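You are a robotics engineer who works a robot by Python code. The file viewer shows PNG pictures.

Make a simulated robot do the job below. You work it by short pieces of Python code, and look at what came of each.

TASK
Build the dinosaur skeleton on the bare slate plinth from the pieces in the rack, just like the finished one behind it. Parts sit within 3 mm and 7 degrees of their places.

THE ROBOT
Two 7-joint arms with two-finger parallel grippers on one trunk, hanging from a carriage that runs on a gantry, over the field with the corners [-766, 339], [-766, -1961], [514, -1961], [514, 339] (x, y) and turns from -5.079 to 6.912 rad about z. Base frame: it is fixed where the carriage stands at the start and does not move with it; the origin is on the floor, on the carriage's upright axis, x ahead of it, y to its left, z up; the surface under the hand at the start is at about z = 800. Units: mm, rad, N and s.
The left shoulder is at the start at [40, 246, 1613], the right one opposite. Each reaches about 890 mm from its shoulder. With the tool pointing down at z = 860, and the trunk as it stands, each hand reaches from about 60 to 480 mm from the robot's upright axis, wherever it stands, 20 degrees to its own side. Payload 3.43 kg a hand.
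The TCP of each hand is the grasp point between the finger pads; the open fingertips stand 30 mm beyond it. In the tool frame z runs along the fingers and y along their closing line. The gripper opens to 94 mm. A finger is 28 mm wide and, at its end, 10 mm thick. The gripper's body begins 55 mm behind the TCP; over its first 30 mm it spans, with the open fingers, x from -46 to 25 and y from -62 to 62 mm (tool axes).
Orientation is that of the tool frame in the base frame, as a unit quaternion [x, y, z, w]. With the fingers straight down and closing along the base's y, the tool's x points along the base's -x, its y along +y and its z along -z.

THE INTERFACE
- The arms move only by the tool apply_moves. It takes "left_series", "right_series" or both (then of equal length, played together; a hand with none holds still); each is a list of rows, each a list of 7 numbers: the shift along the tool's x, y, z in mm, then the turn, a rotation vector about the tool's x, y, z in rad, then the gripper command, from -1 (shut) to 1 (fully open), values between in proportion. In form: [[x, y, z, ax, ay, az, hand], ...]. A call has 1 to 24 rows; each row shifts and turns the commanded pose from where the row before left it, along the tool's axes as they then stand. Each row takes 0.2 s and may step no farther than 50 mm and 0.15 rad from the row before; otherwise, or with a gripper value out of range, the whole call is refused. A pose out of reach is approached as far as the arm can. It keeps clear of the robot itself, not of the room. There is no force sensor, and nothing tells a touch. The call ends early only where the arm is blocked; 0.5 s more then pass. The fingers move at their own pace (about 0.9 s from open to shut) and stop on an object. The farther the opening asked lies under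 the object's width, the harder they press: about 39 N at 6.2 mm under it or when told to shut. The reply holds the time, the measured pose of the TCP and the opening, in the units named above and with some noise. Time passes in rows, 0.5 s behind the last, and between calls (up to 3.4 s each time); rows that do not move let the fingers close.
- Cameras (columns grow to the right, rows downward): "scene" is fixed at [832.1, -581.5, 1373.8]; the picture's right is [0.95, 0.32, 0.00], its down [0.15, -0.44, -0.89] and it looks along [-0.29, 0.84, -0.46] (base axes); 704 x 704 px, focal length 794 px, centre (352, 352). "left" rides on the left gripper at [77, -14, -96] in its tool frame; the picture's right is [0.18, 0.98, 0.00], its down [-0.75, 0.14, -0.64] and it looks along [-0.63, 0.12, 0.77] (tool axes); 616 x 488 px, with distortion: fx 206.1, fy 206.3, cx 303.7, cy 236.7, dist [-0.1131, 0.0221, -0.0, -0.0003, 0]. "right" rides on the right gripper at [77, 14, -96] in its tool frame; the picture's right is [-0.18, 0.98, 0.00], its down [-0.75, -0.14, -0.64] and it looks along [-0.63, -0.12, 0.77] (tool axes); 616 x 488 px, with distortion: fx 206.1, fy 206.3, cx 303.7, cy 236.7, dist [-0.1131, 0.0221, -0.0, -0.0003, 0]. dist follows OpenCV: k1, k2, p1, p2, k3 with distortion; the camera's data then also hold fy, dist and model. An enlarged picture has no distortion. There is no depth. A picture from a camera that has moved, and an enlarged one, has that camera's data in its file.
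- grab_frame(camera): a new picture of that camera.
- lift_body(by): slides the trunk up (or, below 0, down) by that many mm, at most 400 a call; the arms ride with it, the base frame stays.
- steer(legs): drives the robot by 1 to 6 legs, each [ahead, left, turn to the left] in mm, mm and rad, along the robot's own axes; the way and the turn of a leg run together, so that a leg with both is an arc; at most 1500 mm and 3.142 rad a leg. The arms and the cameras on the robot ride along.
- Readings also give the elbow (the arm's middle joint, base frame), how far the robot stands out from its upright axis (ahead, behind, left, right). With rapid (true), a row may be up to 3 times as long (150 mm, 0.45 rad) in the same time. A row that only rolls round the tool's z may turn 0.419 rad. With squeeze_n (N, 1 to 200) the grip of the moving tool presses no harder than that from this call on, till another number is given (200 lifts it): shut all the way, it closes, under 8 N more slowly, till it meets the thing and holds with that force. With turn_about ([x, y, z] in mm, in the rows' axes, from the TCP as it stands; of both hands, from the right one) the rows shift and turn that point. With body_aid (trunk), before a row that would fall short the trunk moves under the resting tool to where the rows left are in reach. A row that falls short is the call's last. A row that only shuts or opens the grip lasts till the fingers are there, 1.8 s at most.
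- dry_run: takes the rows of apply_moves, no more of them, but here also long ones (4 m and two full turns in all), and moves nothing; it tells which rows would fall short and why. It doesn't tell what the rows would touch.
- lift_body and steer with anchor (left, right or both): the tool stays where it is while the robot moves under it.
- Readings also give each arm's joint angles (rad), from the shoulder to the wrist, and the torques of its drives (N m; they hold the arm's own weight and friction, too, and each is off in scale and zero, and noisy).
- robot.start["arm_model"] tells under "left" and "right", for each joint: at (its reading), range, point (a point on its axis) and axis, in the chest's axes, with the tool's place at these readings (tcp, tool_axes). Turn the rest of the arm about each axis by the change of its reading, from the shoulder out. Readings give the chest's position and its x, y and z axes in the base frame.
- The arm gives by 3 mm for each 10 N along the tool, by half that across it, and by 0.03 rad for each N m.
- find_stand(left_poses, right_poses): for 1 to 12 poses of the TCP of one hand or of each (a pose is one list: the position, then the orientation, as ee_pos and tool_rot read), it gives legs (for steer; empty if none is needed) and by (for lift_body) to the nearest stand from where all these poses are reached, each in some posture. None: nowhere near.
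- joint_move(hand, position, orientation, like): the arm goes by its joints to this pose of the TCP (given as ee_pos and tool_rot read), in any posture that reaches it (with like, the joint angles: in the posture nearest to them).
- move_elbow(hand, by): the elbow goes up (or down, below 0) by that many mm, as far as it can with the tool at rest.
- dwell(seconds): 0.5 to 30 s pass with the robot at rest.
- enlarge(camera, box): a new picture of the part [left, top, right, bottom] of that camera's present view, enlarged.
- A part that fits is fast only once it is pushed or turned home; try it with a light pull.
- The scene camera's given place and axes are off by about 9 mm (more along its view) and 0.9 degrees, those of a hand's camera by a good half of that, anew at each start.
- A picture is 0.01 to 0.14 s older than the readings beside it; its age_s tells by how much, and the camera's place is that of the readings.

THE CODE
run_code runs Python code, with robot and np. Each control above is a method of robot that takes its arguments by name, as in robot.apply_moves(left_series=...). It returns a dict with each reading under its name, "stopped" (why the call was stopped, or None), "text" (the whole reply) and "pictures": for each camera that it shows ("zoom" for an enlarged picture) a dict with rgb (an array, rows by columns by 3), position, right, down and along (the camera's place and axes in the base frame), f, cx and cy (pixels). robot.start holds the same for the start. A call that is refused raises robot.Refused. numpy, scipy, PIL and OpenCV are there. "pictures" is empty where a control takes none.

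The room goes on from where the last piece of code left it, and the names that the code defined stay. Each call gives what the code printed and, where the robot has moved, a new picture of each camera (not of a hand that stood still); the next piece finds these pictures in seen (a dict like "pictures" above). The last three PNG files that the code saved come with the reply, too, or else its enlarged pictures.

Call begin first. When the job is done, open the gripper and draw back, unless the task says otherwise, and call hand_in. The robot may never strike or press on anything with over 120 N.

Request:
begin()

```text
The code runs in /workdir/runs/start0.
t: 0.0
left_ee_pos: [253.6, 195.8, 1176.2]
left_tool_rot: [0.0, 1.0, 0.001, -0.001]
left_width: 93.9
left_joint angles: [-0.494, 0.119, -0.209, 2.344, 0.016, -1.836, 0.225]
left_joint torques: [1.33, 0.11, -0.54, 7.42, 0.0, 0.01, -0.05]
left_elbow: [-93.3, 285.0, 1302.0]
right_ee_pos: [520.6, 3.6, 1194.0]
right_tool_rot: [0.0, 1.0, 0.0, 0.001]
right_width: 94.1
right_joint angles: [0.45, -0.199, -0.503, 1.325, 0.223, -1.817, 0.318]
right_joint torques: [15.6, -7.84, 0.17, 8.74, 0.01, -0.09, -0.08]
right_elbow: [209.0, -166.7, 1328.4]
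trunk travel left (down, up): [-766.0, 15.0]
robot x, y, heading: [-2.9, -1.2, -0.0]
stands out: [571.0, 164.0, 340.0, 314.0]
chest position: [0.2, 1.6, 1614.1]
chest axes: [[1.0, 0.0, 0.0], [0.0, 1.0, 0.0], [0.0, 0.0, 1.0]]
at 0 s; pictures: scene, right, left
```

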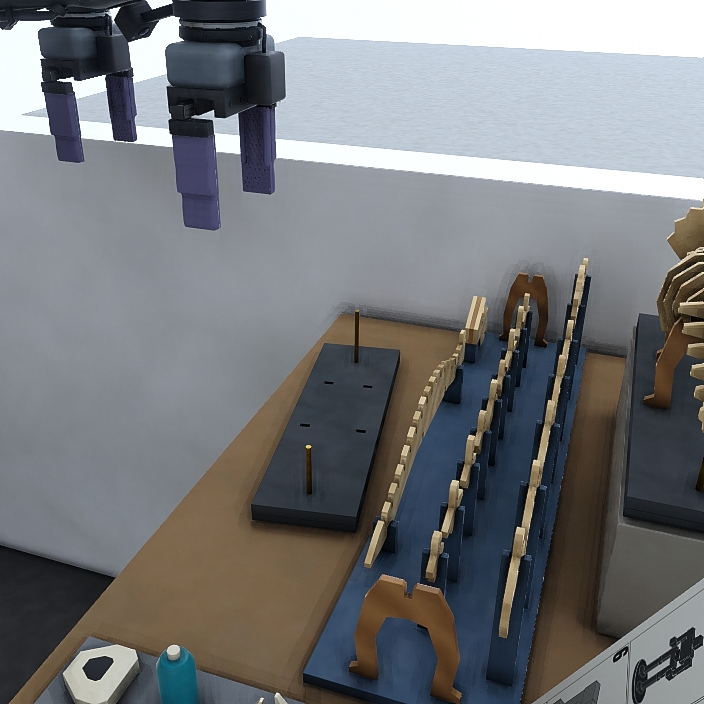

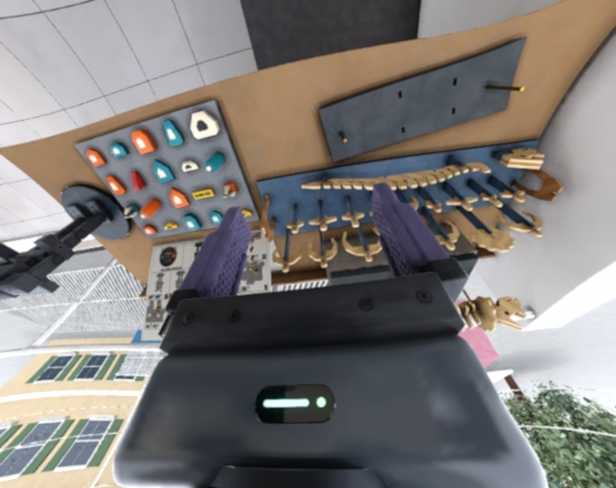

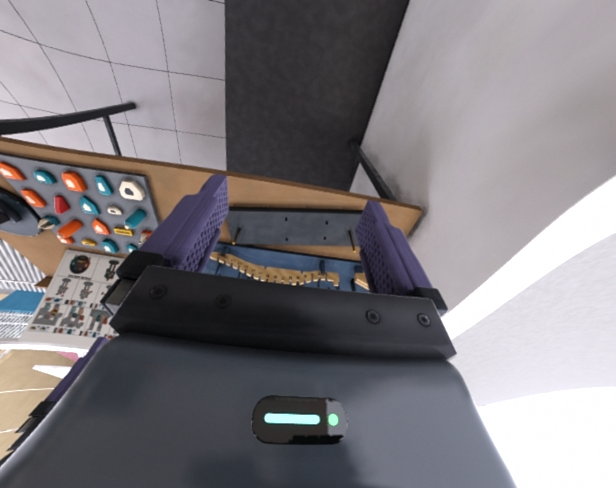

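```python
import os, json
from PIL import Image
print(robot.start.keys())
print(robot.start['arm_model'])
for k,p in robot.start['pictures'].items():
    print(k,{a:b for a,b in p.items() if a!='rgb'})
def save(im,name):
    Image.fromarray(np.ascontiguousarray(im)).save(name)
z=robot.enlarge(camera='scene',box=[400,230,640,470]); save(z['pictures']['zoom']['rgb'],'a.png')
print({a:b for a,b in z['pictures']['zoom'].items() if a!='rgb'}, z['pictures']['zoom']['rgb'].shape)
z=robot.enlarge(camera='scene',box=[300,430,574,704]); save(z['pictures']['zoom']['rgb'],'b.png')
z=robot.enlarge(camera='right',box=[250,20,590,360]); save(z['pictures']['zoom']['rgb'],'c.png')
print(z['text'])
```

```text
dict_keys(['stopped', 'text', 't', 'left_ee_pos', 'left_tool_rot', 'left_width', 'left_joint angles', 'left_joint torques', 'left_elbow', 'right_ee_pos', 'right_tool_rot', 'right_width', 'right_joint angles', 'right_joint torques', 'right_elbow', 'trunk travel left (down, up)', 'robot x, y, heading', 'stands out', 'chest position', 'chest axes', 'pictures', 'arm_model'])
{'left': {'at': [-0.4941, 0.11903, -0.20874, 2.34328, 0.01536, -1.83609, 0.22497], 'range': [[-1.15192, 2.96706], [-0.40143, 2.56563], [-2.56563, 2.56563], [0.03491, 2.51327], [-1.46608, 1.46608], [-2.00713, 2.00713], [-3.00197, 3.00197]], 'point': [[40.0, 173.2, 0.0], [40.0, 246.2, 0.0], [-7.9, 258.3, -88.8], [-93.0, 280.0, -311.3], [180.3, 213.0, -267.3], [253.8, 196.2, -246.8], [253.8, 196.2, -301.8]], 'axis': [[0.0, -1.0, 0.0], [0.8804, 0.0, -0.4743], [0.4709, -0.1188, 0.8741], [-0.2375, -0.9714, -0.004], [-0.2556, 0.0585, 0.965], [-0.2231, -0.9748, 0.0], [-0.0001, 0.0001, 1.0]], 'slides': [False, False, False, False, False, False, False], 'tcp': [253.8, 196.1, -436.8], 'tool_axes': [[-1.0, -0.0001, -0.0001], [-0.0001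, 1.0, -0.0001], [0.0001, -0.0001, -1.0]]}, 'right': {'at': [0.45012, -0.19827, -0.50213, 1.32488, 0.22288, -1.81706, 0.318], 'range': [[-1.15192, 2.96706], [-0.40143, 2.56563], [-2.56563, 2.56563], [0.03491, 2.51327], [-1.46608, 1.46608], [-2.00713, 2.00713], [-3.00197, 3.00197]], 'point': [[40.0, -173.2, 0.0], [40.0, -246.2, 0.0], [83.4, -226.2, -89.7], [207.9, -164.7, -284.5], [449.9, -19.2, -247.5], [521.9, 4.5, -228.4], [521.9, 4.5, -283.4]], 'axis': [[0.0, -1.0, 0.0], [-0.9004, 0.0, -0.4351], [0.4266, 0.197, -0.8827], [0.5085, -0.8593, 0.0539], [0.2317, 0.0762, -0.9698], [0.3127, -0.9499, 0.0], [0.0001, 0.0, -1.0]], 'slides': [False, False, False, False, False, False, False], 'tcp': [521.9, 4.5, -418.4], 'tool_axes': [[-1.0, 0.0, -0.0001], [0.0, 1.0, 0.0], [0.0001, 0.0, -1.0]]}}
scene {'position': array([ 832.1, -581.5, 1373.8]), 'right': array([0.9458, 0.3249, 0.    ]), 'down': array([ 0.151 , -0.4395, -0.8855]), 'along': array([-0.2877,  0.8374, -0.4647]), 'f': 794.0, 'cx': 352.0, 'cy': 352.0, 'age_s': 0.074}
right {'position': array([ 445.1,   20.3, 1290.1]), 'right': array([ 1.844e-01,  9.828e-01, -2.000e-04]), 'down': array([ 0.7534, -0.1412,  0.6423]), 'along': array([ 0.6312, -0.1186, -0.7665]), 'f': 206.1, 'cx': 303.7, 'cy': 236.7, 'fy': 206.3, 'dist': array([-0.1131,  0.0221, -0.    , -0.0003,  0.    ]), 'model': 'radial', 'age_s': 0.021}
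left {'position': array([ 177. ,  182.4, 1273.1]), 'right': array([-1.833e-01,  9.831e-01,  7.000e-04]), 'down': array([0.7535, 0.14  , 0.6424]), 'along': array([ 0.6314,  0.1183, -0.7663]), 'f': 206.1, 'cx': 303.7, 'cy': 236.7, 'fy': 206.3, 'dist': array([-0.1131,  0.0221, -0.    , -0.0003,  0.    ]), 'model': 'radial', 'age_s': 0.038}
{'position': array([ 832.1, -581.5, 1373.8]), 'right': array([0.9458, 0.3249, 0.    ]), 'down': array([ 0.151 , -0.4395, -0.8855]), 'along': array([-0.2877,  0.8374, -0.4647]), 'f': 2329.0, 'cx': -140.8, 'cy': 357.9, 'age_s': 0.074} (704, 704, 3)
1.24 times; it has an f, cx and cy of its own
at 0 s; pictures: a.png, b.png, c.png
```

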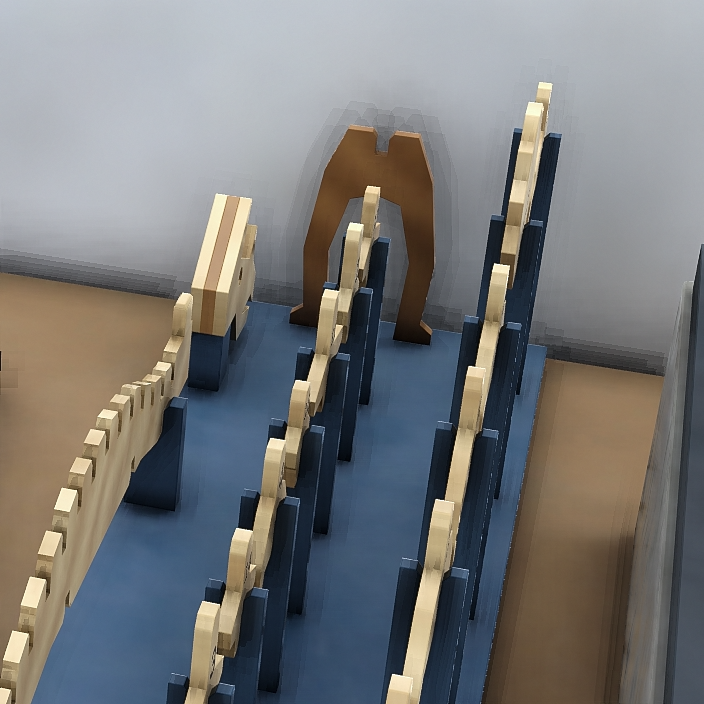

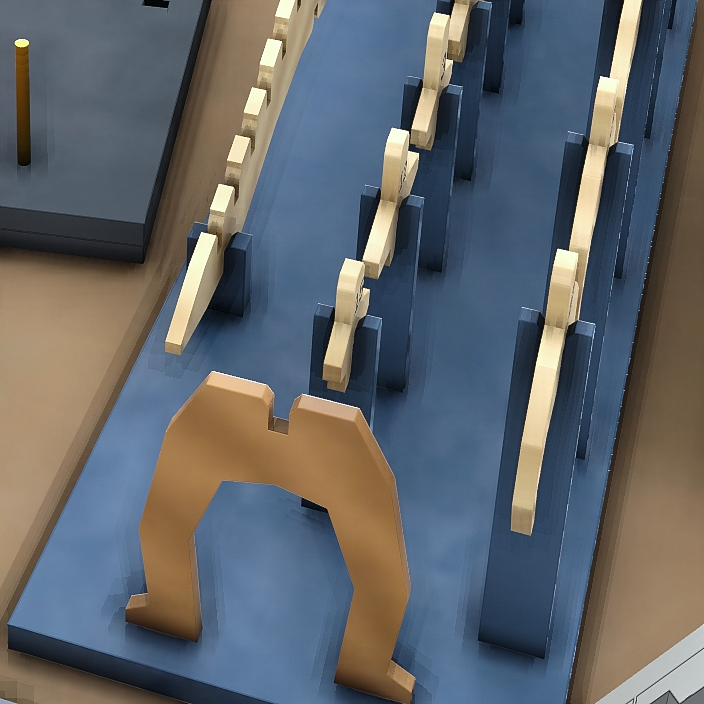

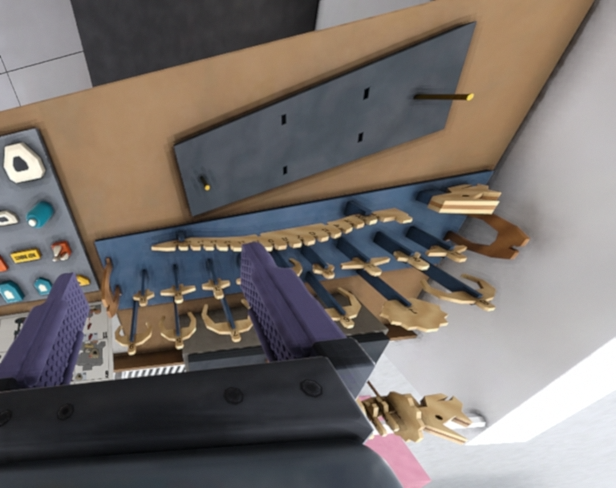

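```python
import cv2, pickle
from scipy.spatial.transform import Rotation as Rot
np.set_printoptions(precision=2,suppress=True,linewidth=160)
def camR(p):
    M=np.stack([p['right'],p['down'],p['along']],1)
    u,s,vt=np.linalg.svd(M); return u@vt
def ray(p,uv):
    u,v=uv
    if 'dist' in p:
        K=np.array([[p['f'],0,p['cx']],[0,p.get('fy',p['f']),p['cy']],[0,0,1]])
        q=cv2.undistortPointsIter(np.array([[[u,v]]],float),K,np.array(p['dist']),None,None,(3,100,1e-9))[0,0]
    else: q=[(u-p['cx'])/p['f'],(v-p['cy'])/p.get('fy',p['f'])]
    d=camR(p)@np.array([q[0],q[1],1.]); return np.array(p['position'],float),d/np.linalg.norm(d)
def proj(p,X):
    X=np.atleast_2d(np.array(X,float)); c=(X-p['position'])@camR(p)
    x=c[:,0]/c[:,2];y=c[:,1]/c[:,2]
    if 'dist' in p:
        k1,k2,p1,p2,k3=p['dist']; r=x*x+y*y; g=1+k1*r+k2*r*r+k3*r**3
        x,y=x*g+2*p1*x*y+p2*(r+2*x*x),y*g+p1*(r+2*y*y)+2*p2*x*y
    return np.stack([p['f']*x+p['cx'],p.get('fy',p['f'])*y+p['cy']],1)
def hit(p,uv,ax,val):
    o,d=ray(p,uv); return o+d*(val-o[ax])/d[ax]
def tri(obs):
    A=np.zeros((3,3));b=np.zeros(3)
    for p,uv in obs:
        o,d=ray(p,uv);M=np.eye(3)-np.outer(d,d);A+=M;b+=M@o
    X=np.linalg.solve(A,b)
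    return X,[np.round(proj(p,X)[0]-uv,1) for p,uv in obs]
S0=robot.start['pictures']['scene'];R0=robot.start['pictures']['right'];L0=robot.start['pictures']['left']
for n,a,b in [('pin near top',(308,447),(344,139)),('pin far top',(357,311),(522,89)),('plinth corner',(252,506),(319,109)),('plinth corner',(324,344),(526,38)),('plinth corner',(400,350),(507,108)),('tail',(368,565),(302,187)),('skull',(483,298),(543,166))]:
    print(n,tri([(S0,a),(R0,b)]))
for uv in [(305,677),(251,520),(355,531),(600,630),(588,352),(345,312),(640,350)]:
    print(uv,hit(S0,uv,2,800))
```

```text
pin near top (array([557.02,  75.48, 885.47]), [array([ 0.7, -0.3]), array([-0.3, -0.3])])
pin far top (array([511.7 , 374.05, 909.93]), [array([ 0.3, -0.3]), array([-0.3, -0.3])])
plinth corner (array([505.7 ,  38.53, 820.51]), [array([ 2.2, -0.6]), array([-0.8, -0.9])])
plinth corner (array([448.24, 413.03, 829.95]), [array([ 1.5, -1. ]), array([-0.9, -1.2])])
plinth corner (array([558.13, 437.24, 824.94]), [array([ 0.1, -0.1]), array([-0.1, -0.1])])
tail (array([660.61, -26.47, 839.6 ]), [array([ 2.9, -1.4]), array([-0.9, -1. ])])
skull (array([665.86, 501.17, 899.37]), [array([ 0.5, -0.6]), array([-0.5, -0.4])])
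(305, 677) [ 636.56 -138.7   800.  ]
(251, 520) [501.19  37.22 800.  ]
(355, 531) [616.1  57.3 800. ]
(600, 630) [876.96  -0.07 800.  ]
(588, 352) [823.97 571.77 800.  ]
(345, 312) [417.37 588.65 800.  ]
(640, 350) [900.3 605.1 800. ]
at 0 s; pictures: none, as the robot has not moved
```

```python
print('wall top',hit(S0,(350,160),1,595),hit(S0,(650,196),1,595))
ST={'r':robot.start}
GR={'left':1.0,'right':1.0}
def upd(r):
    if 'left_ee_pos' in r: ST['r']=r
    if r.get('stopped'): print('STOPPED:',r['stopped'])
    return r
def pose(h):
    r=ST['r']; return np.array(r[h+'_ee_pos'],float),Rot.from_quat(r[h+'_tool_rot']).as_matrix()
def mkrows(p0,R0_,p1,R1,g,step=40,astep=0.13,nmin=1):
    rv=Rot.from_matrix(R0_.T@R1).as_rotvec()
    n=int(max(nmin,np.ceil(np.linalg.norm(p1-p0)/step),np.ceil(np.linalg.norm(rv)/astep)))
    rows=[];Rc=R0_.copy()
    for i in range(n):
        rows.append([*map(float,Rc.T@((p1-p0)/n)),*map(float,rv/n),float(g)])
        Rc=Rc@Rot.from_rotvec(rv/n).as_matrix()
    return rows
def play(h,rows,**kw):
    r=None
    for i in range(0,len(rows),24):
        r=upd(robot.apply_moves(**{h+'_series':rows[i:i+24]},**kw))
        if r.get('stopped'): break
    return r
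def move(h,p=None,R=None,g=None,step=40,astep=0.13,dry=False,**kw):
    p0,R0_=pose(h)
    p=p0 if p is None else np.array(p,float); R=R0_ if R is None else R
    if g is not None and not dry: GR[h]=g
    rows=mkrows(p0,R0_,p,R,GR[h],step,astep)
    if dry:
        return robot.dry_run(**{h+'_series':rows[:24]})['text']
    r=play(h,rows,**kw)
    p2,R2=pose(h)
    print(h,'at',p2,'err',p2-p,'rot err deg',np.degrees(Rot.from_matrix(R2@R.T).as_rotvec()),'w',r[h+'_width'])
    return r
RD=np.diag([-1.,1,-1])
def Rz(a): return Rot.from_euler('z',a,degrees=True).as_matrix()
def Ry(a): return Rot.from_euler('y',a,degrees=True).as_matrix()
def Rx(a): return Rot.from_euler('x',a,degrees=True).as_matrix()
def ori(yaw=0,pitch=0,roll=0): # pitch>0: fingers tip toward the heading
    return Rz(yaw)@Ry(-pitch)@RD@Rz(roll)
def grab(c): return robot.grab_frame(camera=c)['pictures'][c]
def zoom(c,box,name=None):
    p=robot.enlarge(camera=c,box=[int(b) for b in box])['pictures']['zoom']
    if name: save(p['rgb'],name)
    return p
print(move('right',[600,100,1200],ori(20,55),dry=True))
```

```text
wall top [ 424.6   595.   1061.13] [ 874.4   595.   1046.71]
every row is in reach
at 0 s; pictures: scene
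```

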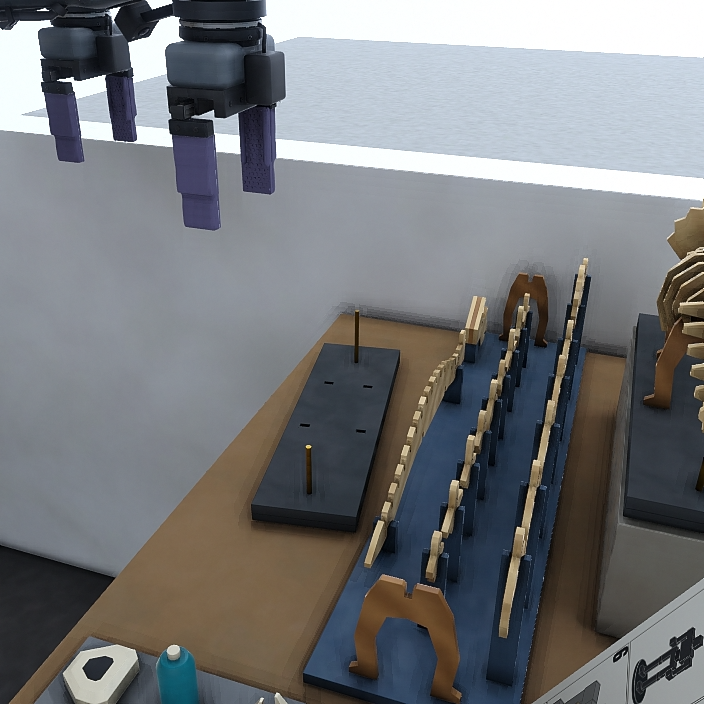

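```python
r=move('right',[620,100,1200],ori(20,55))
print(r['text'])
```

```text
right at [ 622.2  100.  1201.8] err [2.2 0.  1.8] rot err deg [-0.15  0.44  0.1 ] w 94.1
t: 2.0
left_ee_pos: [253.7, 195.9, 1176.1]
left_tool_rot: [0.0, 1.0, 0.001, -0.001]
left_width: 93.9
left_joint angles: [-0.494, 0.12, -0.209, 2.344, 0.016, -1.836, 0.225]
left_joint torques: [1.36, -0.42, -0.47, 7.5, 0.08, 0.03, -0.12]
left_elbow: [-93.3, 285.0, 1302.0]
right_ee_pos: [622.2, 100.0, 1201.8]
right_tool_rot: [-0.155, 0.875, 0.08, 0.451]
right_width: 94.1
right_joint angles: [0.461, -0.087, -0.827, 1.23, 0.244, -0.752, 0.323]
right_joint torques: [15.36, -7.13, 1.92, 8.78, 0.39, 0.9, -0.07]
right_elbow: [208.0, -194.1, 1320.5]
right joints allow a turn about the tool's z of: [0.349, -5.76]
trunk travel left (down, up): [-766.0, 15.0]
robot x, y, heading: [-2.9, -1.2, -0.0]
stands out: [672.0, 164.0, 340.0, 311.0]
chest position: [0.2, 1.6, 1614.1]
chest axes: [[1.0, 0.0, 0.0], [0.0, 1.0, 0.0], [0.0, 0.0, 1.0]]
at 2 s; pictures: scene, right
```

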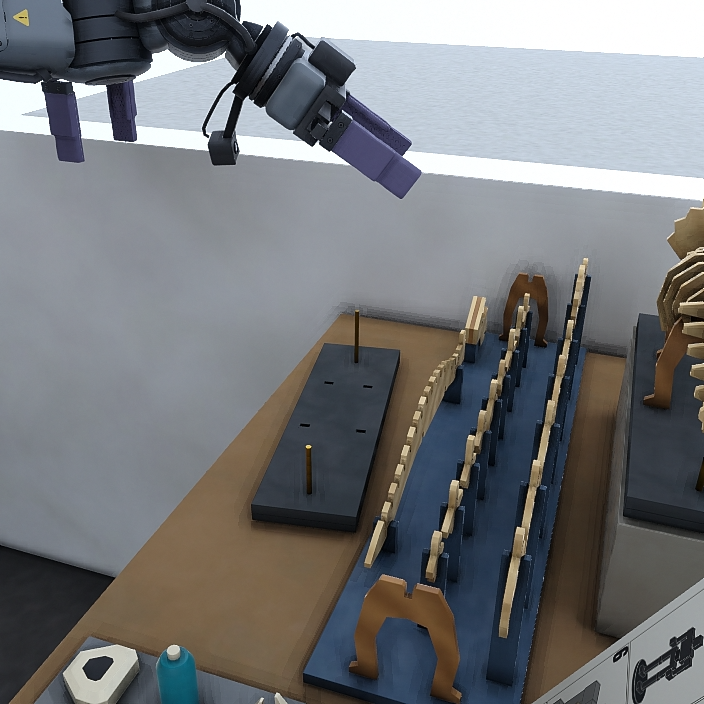

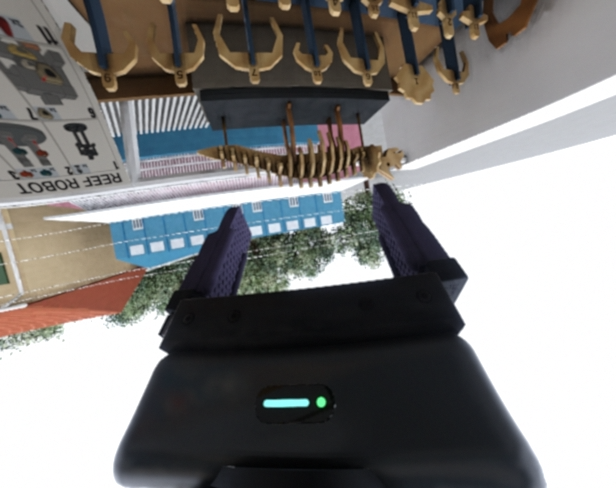

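```python
def rot180(p,name): save(p['rgb'][::-1,::-1],name)
def zoomat(c,X,half,name=None,flip=False,p=None):
    p=p or grab(c)
    u,v=proj(p,X)[0]; H,W=p['rgb'].shape[:2]
    hw=half; hh=half*H/W
    u=np.clip(u,hw,W-hw); v=np.clip(v,hh,H-hh)
    z=zoom(c,[u-hw,v-hh,u+hw,v+hh])
    if name: save(z['rgb'][::-1,::-1] if flip else z['rgb'],name)
    return z
z1=zoom('right',[180,60,430,220]);rot180(z1,'a.png')
print({a:b for a,b in z1.items() if a!='rgb'},z1['rgb'].shape)
z2=zoom('right',[290,100,420,200]);rot180(z2,'b.png')
z3=zoom('right',[190,100,320,200]);rot180(z3,'c.png')
```

```text
{'position': array([ 501.1,   71.3, 1195.6]), 'right': array([-0.24,  0.96,  0.15]), 'down': array([-0.03, -0.16,  0.99]), 'along': array([0.97, 0.23, 0.07]), 'f': 449.4, 'cx': 304.1, 'cy': 479.7, 'age_s': 0.047} (488, 616, 3)
at 2 s; pictures: a.png, b.png, c.png
```

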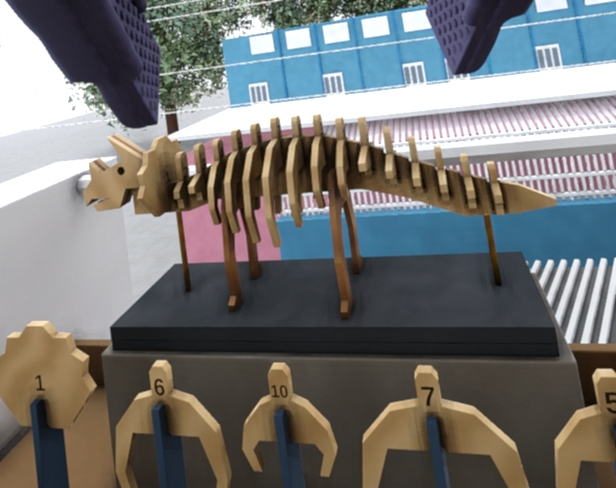

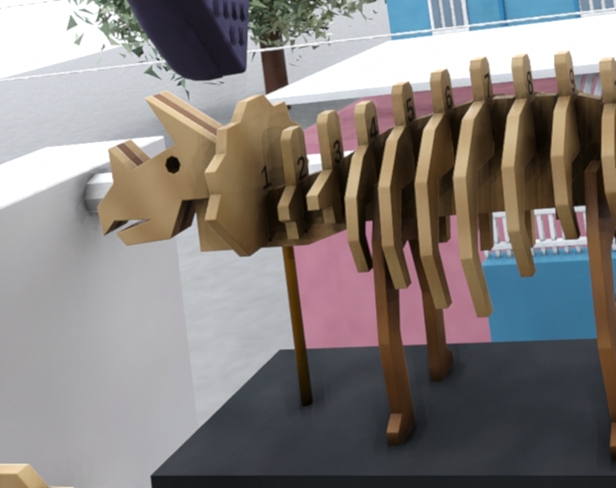

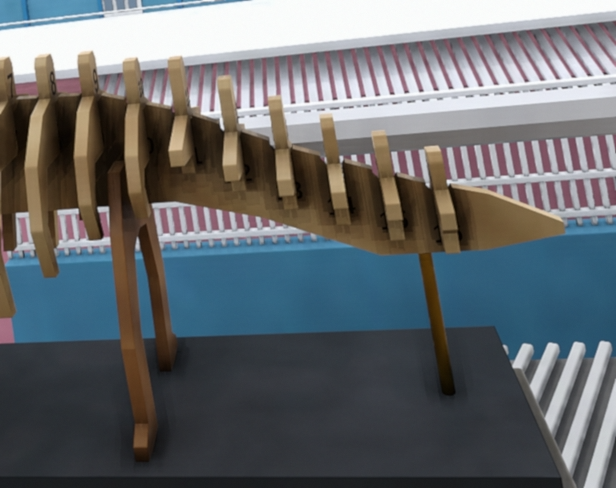

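```python
r=move('right',[350,-200,1230],ori(0,0))
r=upd(robot.steer(legs=[[220,0,0]]))
r=upd(robot.lift_body(by=-80))
print(r['text'])
```

```text
right at [ 347.6 -199.  1229.5] err [-2.4  1.  -0.5] rot err deg [ 0.11 -0.11 -0.23] w 94.1
t: 9.8
left_ee_pos: [480.8, 193.9, 1097.3]
left_tool_rot: [0.001, 1.0, 0.001, -0.001]
left_width: 93.9
left_joint angles: [-0.494, 0.119, -0.209, 2.342, 0.016, -1.834, 0.225]
left_joint torques: [0.72, 0.11, -0.81, 7.56, -0.03, 0.14, -0.07]
left_elbow: [137.3, 281.5, 1223.9]
right_ee_pos: [573.8, -199.1, 1149.0]
right_tool_rot: [0.002, 1.0, 0.001, 0.002]
right_width: 94.1
right_joint angles: [1.473, 0.791, -1.881, 2.161, -1.285, -0.269, 2.916]
right_joint torques: [14.23, 0.73, 7.76, 1.03, 0.03, -0.09, -0.04]
right_elbow: [522.4, -468.9, 1499.0]
trunk travel left (down, up): [-687.0, 94.0]
robot x, y, heading: [224.3, -3.7, -0.0]
stands out: [425.0, 163.0, 340.0, 541.0]
chest position: [225.3, -0.4, 1534.6]
chest axes: [[1.0, -0.0015, 0.0], [0.0015, 1.0, 0.0], [0.0, 0.0, 1.0]]
at 10 s; pictures: scene, right, left
```

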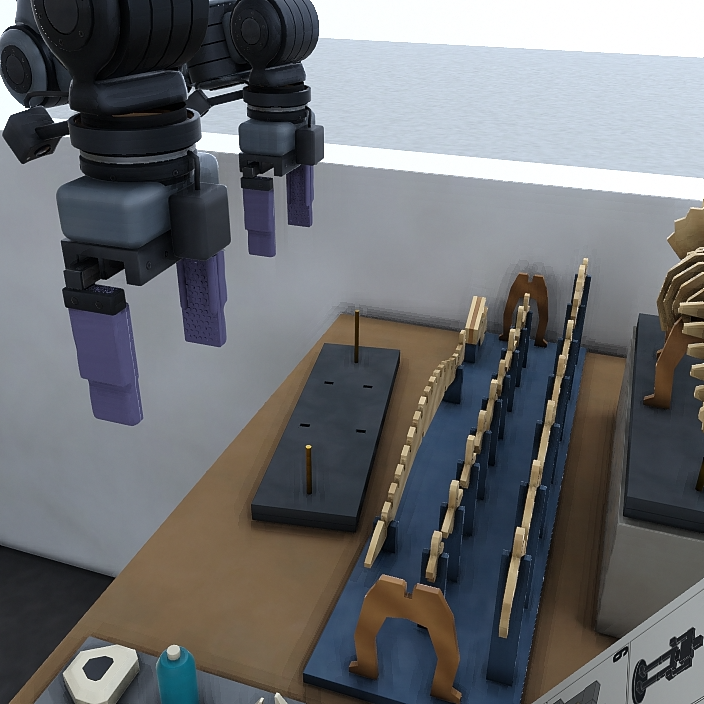

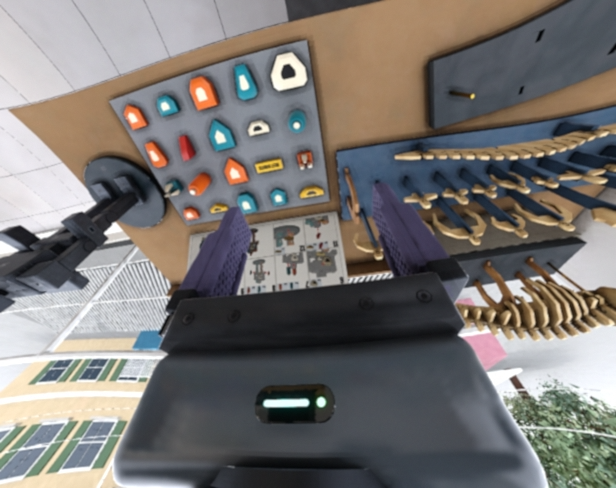

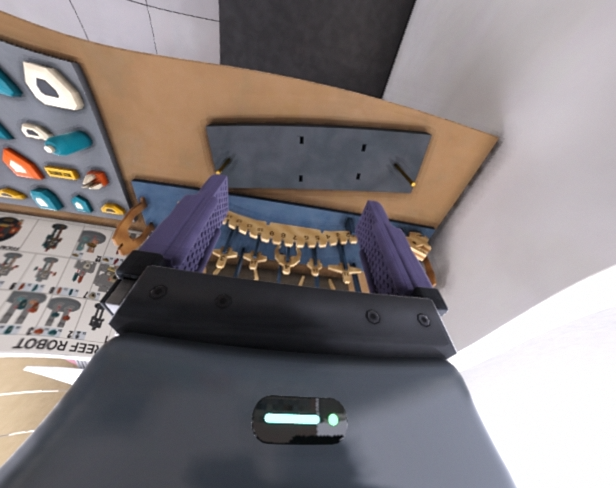

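```python
DB={}
def snap(name,h,boxes=None,flip=True):
    rr=robot.grab_frame(camera=h)
    p=rr['pictures'][h]; p['hand']=h
    if h!='scene': p['tcp']=pose(h)
    DB[name]=p; return p
print(robot.grab_frame(camera='left').keys())
r=move('left',[560,220,1040],ori(0,30))
p=snap('L1','left')
z1=zoom('left',[60,20,300,210]);rot180(z1,'a.png')
z2=zoom('left',[200,20,440,210]);rot180(z2,'b.png')
z3=zoom('left',[340,40,580,230]);rot180(z3,'c.png')
```

```text
dict_keys(['stopped', 'text', 'taken', 'pictures'])
left at [ 560.5  221.7 1039.2] err [ 0.5  1.7 -0.8] rot err deg [ 0.03 -0.13 -0.11] w 93.9
at 11 s; pictures: scene, left, a.png, b.png, c.png
```

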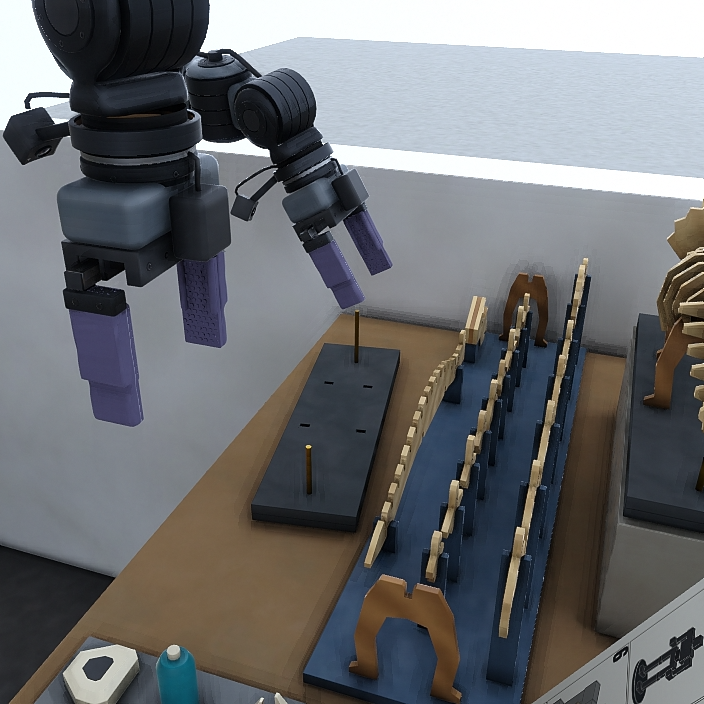

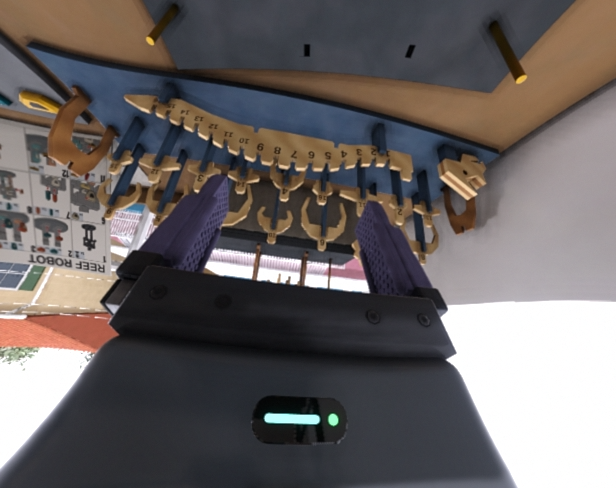

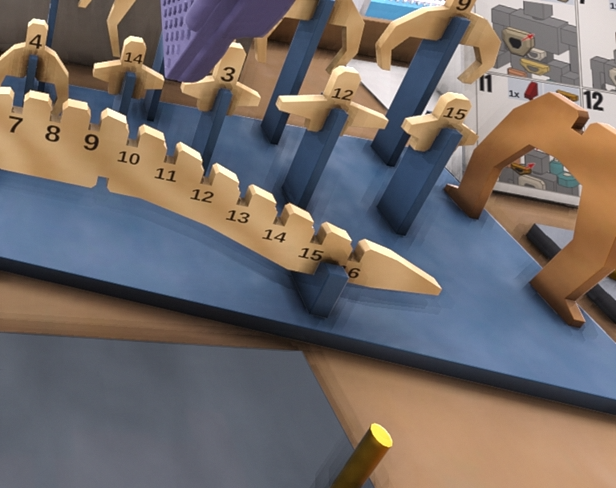

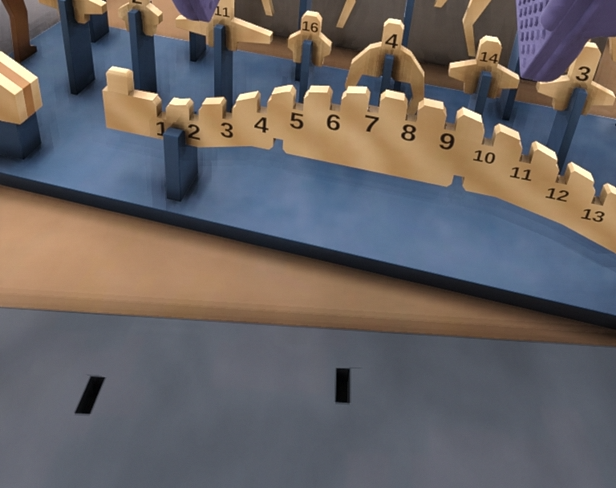

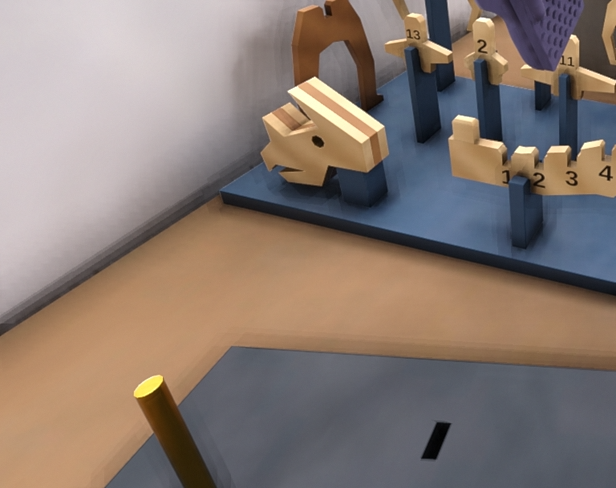

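```python
import time
r=move('left',[560,230,1020],ori(0,0))
p=snap('L2','left')
t0=time.time()
z1=zoom('left',[230,70,430,220]);rot180(z1,'a.png')
print(time.time()-t0)
z2=zoom('scene',[270,300,430,460],'b.png')
z3=zoom('scene',[240,400,400,560],'c.png')
print(ST['r']['left_tool_rot'])
for i in range(5):
    q=grab('left');print(q['position'],q['along']*1000,q['right']*1000)
```

```text
left at [ 557.7  229.4 1018.7] err [-2.3 -0.6 -1.3] rot err deg [-0.23  0.23  0.11] w 93.9
0.8528079986572266
[-0.001, 1.0, -0.002, -0.002]
[ 483.1  216.8 1116.6] [ 628.3  118.7 -769. ] [-188.9  982.    -2.8]
[ 483.1  216.8 1116.6] [ 628.3  118.7 -769. ] [-188.9  982.    -2.8]
[ 483.1  216.8 1116.6] [ 628.3  118.7 -769. ] [-188.9  982.    -2.8]
[ 483.1  216.8 1116.6] [ 628.3  118.7 -769. ] [-188.9  982.    -2.8]
[ 483.1  216.8 1116.6] [ 628.3  118.7 -769. ] [-188.9  982.    -2.8]
at 13 s; pictures: scene, left, a.png, b.png, c.png
```

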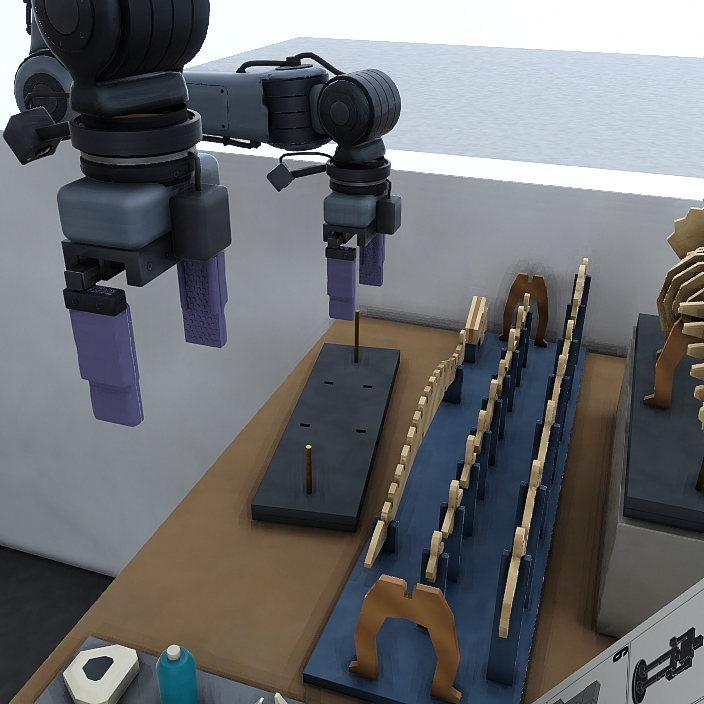

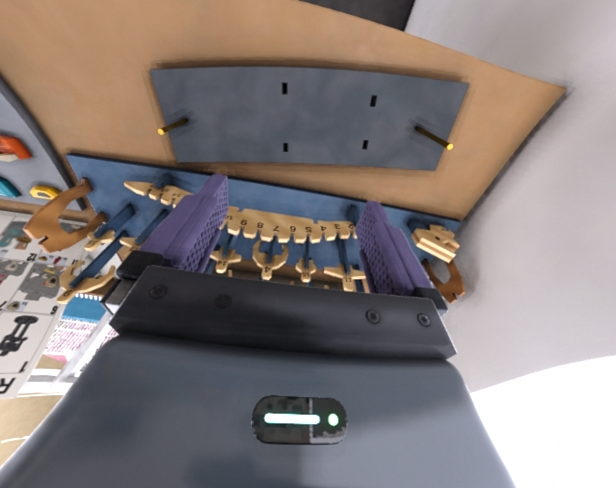

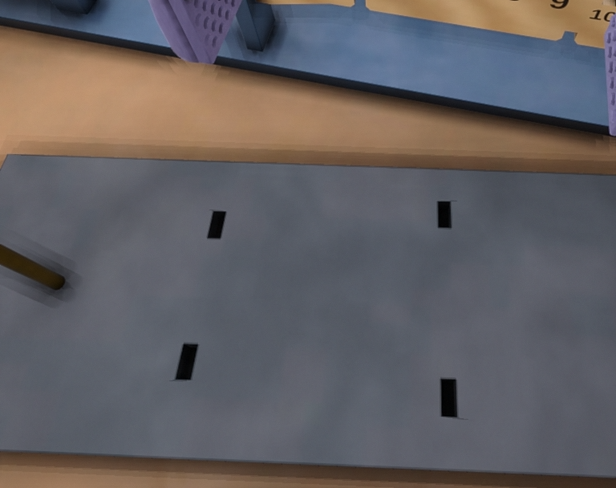

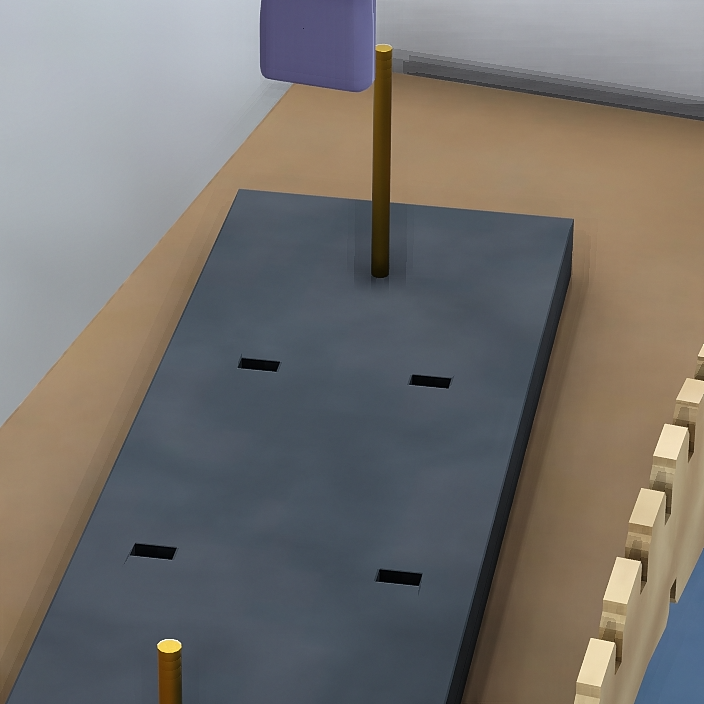

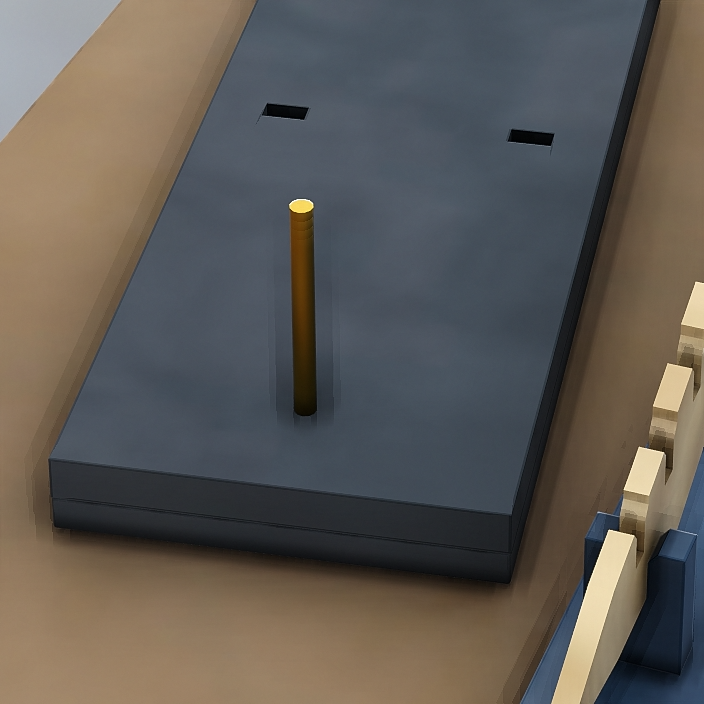

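```python
L2=DB['L2'];L1=DB['L1']
F={}
F['s_rn']=tri([(L2,(285,88)),(S0,(305,425)),(R0,(400,94))])[0]
F['s_rf']=tri([(L2,(286,147)),(S0,(361,431)),(R0,(403,130))])[0]
F['s_fn']=tri([(L2,(373,101)),(S0,(329,383)),(R0,(454,82))])[0]
F['s_ff']=tri([(L2,(365,145)),(S0,(368,386)),(R0,(453,111))])[0]
F['p_r']=tri([(L2,(162,131)),(S0,(308,447)),(R0,(344,139))])[0]
F['p_f']=tri([(L2,(450,146)),(S0,(357,311)),(R0,(522,89))])[0]
print(F)
from scipy import ndimage as ndi
CAL={'left':np.zeros(6),'right':np.zeros(6),'scene':np.zeros(6)}
def fix(p,c,x=None):
    x=CAL[c] if x is None else x
    R=camR(p); q=dict(p); R2=R@Rot.from_rotvec(x[3:]).as_matrix()
    q['position']=np.array(p['position'])+R@x[:3]; q['right'],q['down'],q['along']=R2.T
    return q
def detect(c,name,p):
    X=F[name]; pf=fix(p,c)
    if (X-pf['position'])@pf['along']<30: return None
    u,v=proj(pf,X)[0]; H,W=p['rgb'].shape[:2]
    if c!='scene':
        if not(55<u<W-55 and 25<v<250): return None
        if v>165 and 120<u<450 and not(240<u<350): return None
    hw=50 if c!='scene' else 40; hh=hw*H/W
    v=max(v,hh)
    z=zoom(c,[u-hw,v-hh,u+hw,v+hh]); im=z['rgb'].astype(float)
    e=proj(fix(z,c),X)[0]
    g=ndi.gaussian_filter(im.mean(2),0.7)
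    if name[0]=='s':
        yy,xx=np.mgrid[:g.shape[0],:g.shape[1]]; near=(xx-e[0])**2+(yy-e[1])**2<90**2
        if near.sum()<100: return None
        bg=np.median(g[near]); lo=np.percentile(g[near],0.3); m=g<(bg+lo)/2
    else:
        s=ndi.gaussian_filter(im[...,0]+im[...,1]-im[...,2]*1.0,0.7)
        yy,xx=np.mgrid[:g.shape[0],:g.shape[1]]; near=(xx-e[0])**2+(yy-e[1])**2<70**2
        if near.sum()<100: return None
        s=ndi.gaussian_filter(im[...,1],0.7); yel=(im[...,0]-im[...,2]>40)
        hi=np.percentile(s[near&yel],99.5) if (near&yel).sum()>10 else 255
        m=ndi.binary_fill_holes((s>hi*0.86)&yel)
    lab,n=ndi.label(m); best=None
    for i in range(1,n+1):
        mm=lab==i;a=mm.sum()
        if a<60 or a>9000: continue
        cy,cx=ndi.center_of_mass(mm); d=np.hypot(cx-e[0],cy-e[1])
        if d<80 and(best is None or d<best[0]): best=(d,cx,cy,a)
    if best is None: return None
    x0,y0=int(best[1]),int(best[2])
    crop=cv2.getRectSubPix(z['rgb'],(100,100),(best[1],best[2])).copy(); cv2.circle(crop,(50,50),2,(255,0,0),-1)
    zz={k:v for k,v in z.items() if k!='rgb'}
    return dict(c=c,name=name,p=zz,uv=np.array(best[1:3]),crop=crop,area=best[3])
OBS=[]
def collect(c,tag):
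    p=grab(c); out=[]
    for n in ['s_rn','s_rf','s_fn','s_ff','p_r','p_f']:
        o=detect(c,n,p)
        if o: o['tag']=tag; out.append(o)
    OBS.extend(out); return out
def sheet(obs,name,cols=12):
    ims=[o['crop'] for o in obs]
    while len(ims)%cols: ims.append(np.zeros_like(ims[0]))
    save(np.vstack([np.hstack(ims[i:i+cols]) for i in range(0,len(ims),cols)]),name)
collect('left','a')
r=move('left',[560,230,1020],ori(0,0)); collect('left','b')
r=move('left',[540,230,980],ori(45,0)); collect('left','c')
r=move('left',[540,230,980],ori(90,0)); collect('left','d')
collect('scene','s')
sheet(OBS,'a.png'); print([(o['tag'],o['name']) for o in OBS])
print(r['text'])
```

```text
{'s_rn': array([501.51, 197.83, 827.96]), 's_rf': array([571.73, 209.24, 826.21]), 's_fn': array([493.54, 304.67, 828.65]), 's_ff': array([546.75, 313.86, 828.28]), 'p_r': array([556.19,  74.64, 886.23]), 'p_f': array([510.03, 374.05, 909.01])}
left at [ 560.6  230.4 1023.3] err [0.6 0.4 3.3] rot err deg [ 0.   -0.23  0.23] w 93.9
left at [540.5 229.4 978. ] err [ 0.5 -0.6 -2. ] rot err deg [ 0.04 -0.11 -0.08] w 93.9
left at [539.3 230.7 979. ] err [-0.7  0.7 -1. ] rot err deg [-0.   -0.16 -0.24] w 93.9
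[('a', 's_rn'), ('a', 's_rf'), ('a', 's_fn'), ('a', 's_ff'), ('a', 'p_r'), ('a', 'p_f'), ('b', 's_rn'), ('b', 's_rf'), ('b', 's_fn'), ('b', 's_ff'), ('b', 'p_r'), ('b', 'p_f'), ('c', 's_rn'), ('c', 's_rf'), ('c', 's_ff'), ('d', 's_rn'), ('d', 's_rf'), ('d', 's_fn'), ('d', 's_ff'), ('s', 's_rn'), ('s', 's_rf'), ('s', 's_fn'), ('s', 's_ff'), ('s', 'p_r'), ('s', 'p_f')]
t: 17.2
left_ee_pos: [539.3, 230.7, 979.0]
left_tool_rot: [-0.706, 0.709, -0.001, 0.001]
left_width: 93.9
left_joint angles: [-0.332, 0.049, -0.157, 1.897, 0.426, -1.56, 1.309]
left_joint torques: [5.09, 0.46, -0.85, 7.82, -0.13, 0.02, -0.09]
left_elbow: [186.0, 258.3, 1204.7]
right_ee_pos: [574.1, -199.2, 1148.8]
right_tool_rot: [0.002, 1.0, 0.001, 0.002]
right_width: 94.1
right_joint angles: [1.473, 0.791, -1.881, 2.161, -1.285, -0.269, 2.915]
right_joint torques: [15.34, 1.51, 6.9, 1.58, 0.04, -0.03, -0.1]
right_elbow: [522.4, -466.0, 1499.9]
left joints allow a turn about the tool's z of: [5.76, -2.443]
trunk travel left (down, up): [-687.0, 94.0]
robot x, y, heading: [224.2, -3.7, -0.0]
stands out: [425.0, 103.0, 313.0, 541.0]
chest position: [225.2, -0.4, 1534.3]
chest axes: [[1.0, -0.0015, 0.0], [0.0015, 1.0, 0.0], [0.0, 0.0, 1.0]]
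at 17 s; pictures: scene, left, a.png
```

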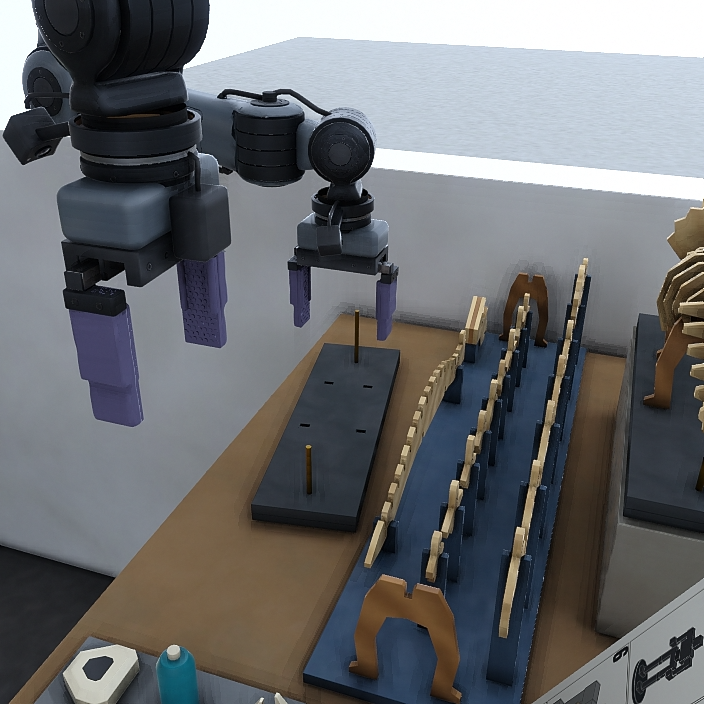

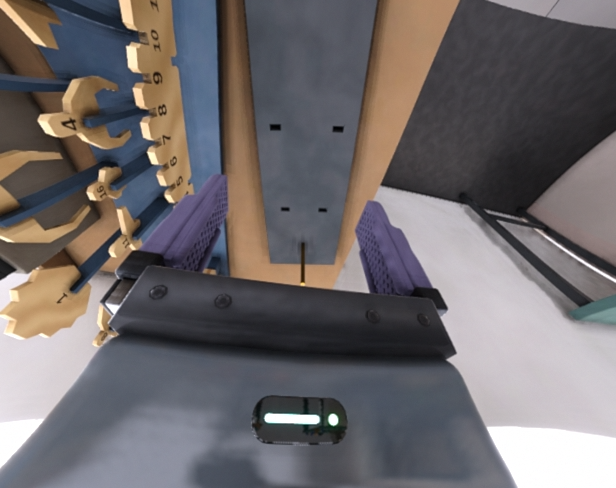

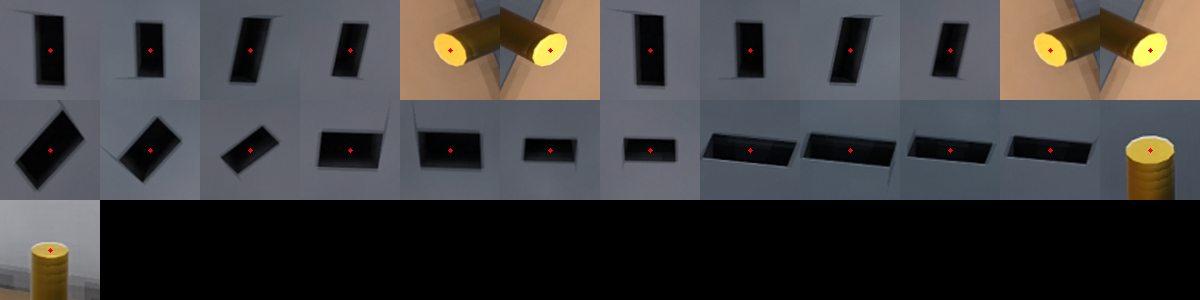

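```python
def show(h='left',tag=''):
    p,R=pose(h); print(tag,p,ST['r'][h+'_tool_rot'],ST['r']['chest position'],ST['r']['t'])
show()
upd(robot.dwell(seconds=1));show(tag='dwell')
upd(robot.dwell(seconds=2));show(tag='dwell')
for d in [(0,0,0),(0,0,0),(0,0,-1),(0,0,-1),(0,0,-1),(0,0,1),(0,0,1),(0,0,1),(1,0,0),(1,0,0),(-1,0,0),(-1,0,0),(0,1,0),(0,1,0),(0,-1,0),(0,-1,0),(0,0,-30),(0,0,0),(0,0,30),(0,0,0)]:
    upd(robot.apply_moves(left_series=[[*d,0,0,0,1]]));show(tag=str(d))
```

```text
[539.3 230.7 979. ] [-0.706, 0.709, -0.001, 0.001] [225.2, -0.4, 1534.3] 17.2
dwell [539.6 230.8 979.5] [-0.704, 0.71, -0.001, 0.0] [225.2, -0.4, 1534.3] 18.2
dwell [539.6 230.8 979.4] [-0.705, 0.709, -0.001, 0.0] [225.2, -0.4, 1534.3] 20.2
(0, 0, 0) [539.6 230.8 979.4] [-0.705, 0.709, -0.001, 0.0] [225.2, -0.4, 1534.3] 20.4
(0, 0, 0) [539.6 230.8 979.4] [-0.705, 0.709, -0.001, 0.0] [225.2, -0.4, 1534.3] 20.7
(0, 0, -1) [540.5 230.8 980.5] [-0.705, 0.709, -0.001, 0.0] [225.2, -0.3, 1534.3] 21.2
(0, 0, -1) [541.1 230.4 981.6] [-0.705, 0.71, -0.001, -0.001] [225.2, -0.3, 1534.3] 21.7
(0, 0, -1) [540.9 230.8 982.4] [-0.705, 0.71, -0.001, -0.001] [225.2, -0.3, 1534.3] 22.2
(0, 0, 1) [540.2 231.8 981.9] [-0.705, 0.709, -0.001, 0.0] [225.2, -0.4, 1534.3] 22.7
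(0, 0, 1) [539.4 232.3 979.8] [-0.705, 0.709, -0.001, 0.0] [225.2, -0.4, 1534.3] 23.2
(0, 0, 1) [539.4 231.6 979.9] [-0.705, 0.709, -0.001, 0.0] [225.2, -0.4, 1534.3] 23.7
(1, 0, 0) [540.2 229.9 980. ] [-0.705, 0.709, -0.001, 0.0] [225.2, -0.3, 1534.3] 24.3
(1, 0, 0) [539.  228.8 980. ] [-0.705, 0.709, -0.001, 0.0] [225.2, -0.4, 1534.3] 24.9
(-1, 0, 0) [538.6 229.6 978.6] [-0.705, 0.709, -0.002, 0.0] [225.2, -0.4, 1534.3] 25.4
(-1, 0, 0) [541.  230.4 979. ] [-0.705, 0.709, -0.002, 0.0] [225.3, -0.4, 1534.3] 25.8
(0, 1, 0) [538.1 231.5 978.8] [-0.705, 0.709, -0.002, 0.0] [225.2, -0.3, 1534.3] 26.3
(0, 1, 0) [536.7 230.8 980.2] [-0.705, 0.709, -0.002, 0.0] [225.2, -0.3, 1534.3] 26.6
(0, -1, 0) [538.5 230.7 980. ] [-0.705, 0.709, -0.002, 0.0] [225.3, -0.4, 1534.3] 27.1
(0, -1, 0) [539.7 230.2 979.6] [-0.705, 0.709, -0.002, 0.0] [225.3, -0.4, 1534.3] 27.6
(0, 0, -30) [ 538.5  230.6 1011.2] [-0.705, 0.71, -0.001, 0.001] [225.2, -0.5, 1534.3] 28.3
(0, 0, 0) [ 538.7  231.1 1011.1] [-0.705, 0.71, 0.0, 0.001] [225.2, -0.3, 1534.3] 28.5
(0, 0, 30) [539.  230.1 982.1] [-0.706, 0.708, -0.001, -0.001] [225.2, -0.4, 1534.3] 29.3
(0, 0, 0) [539.  230.2 982.2] [-0.706, 0.708, -0.001, 0.0] [225.2, -0.4, 1534.3] 29.6
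at 30 s; pictures: scene
```

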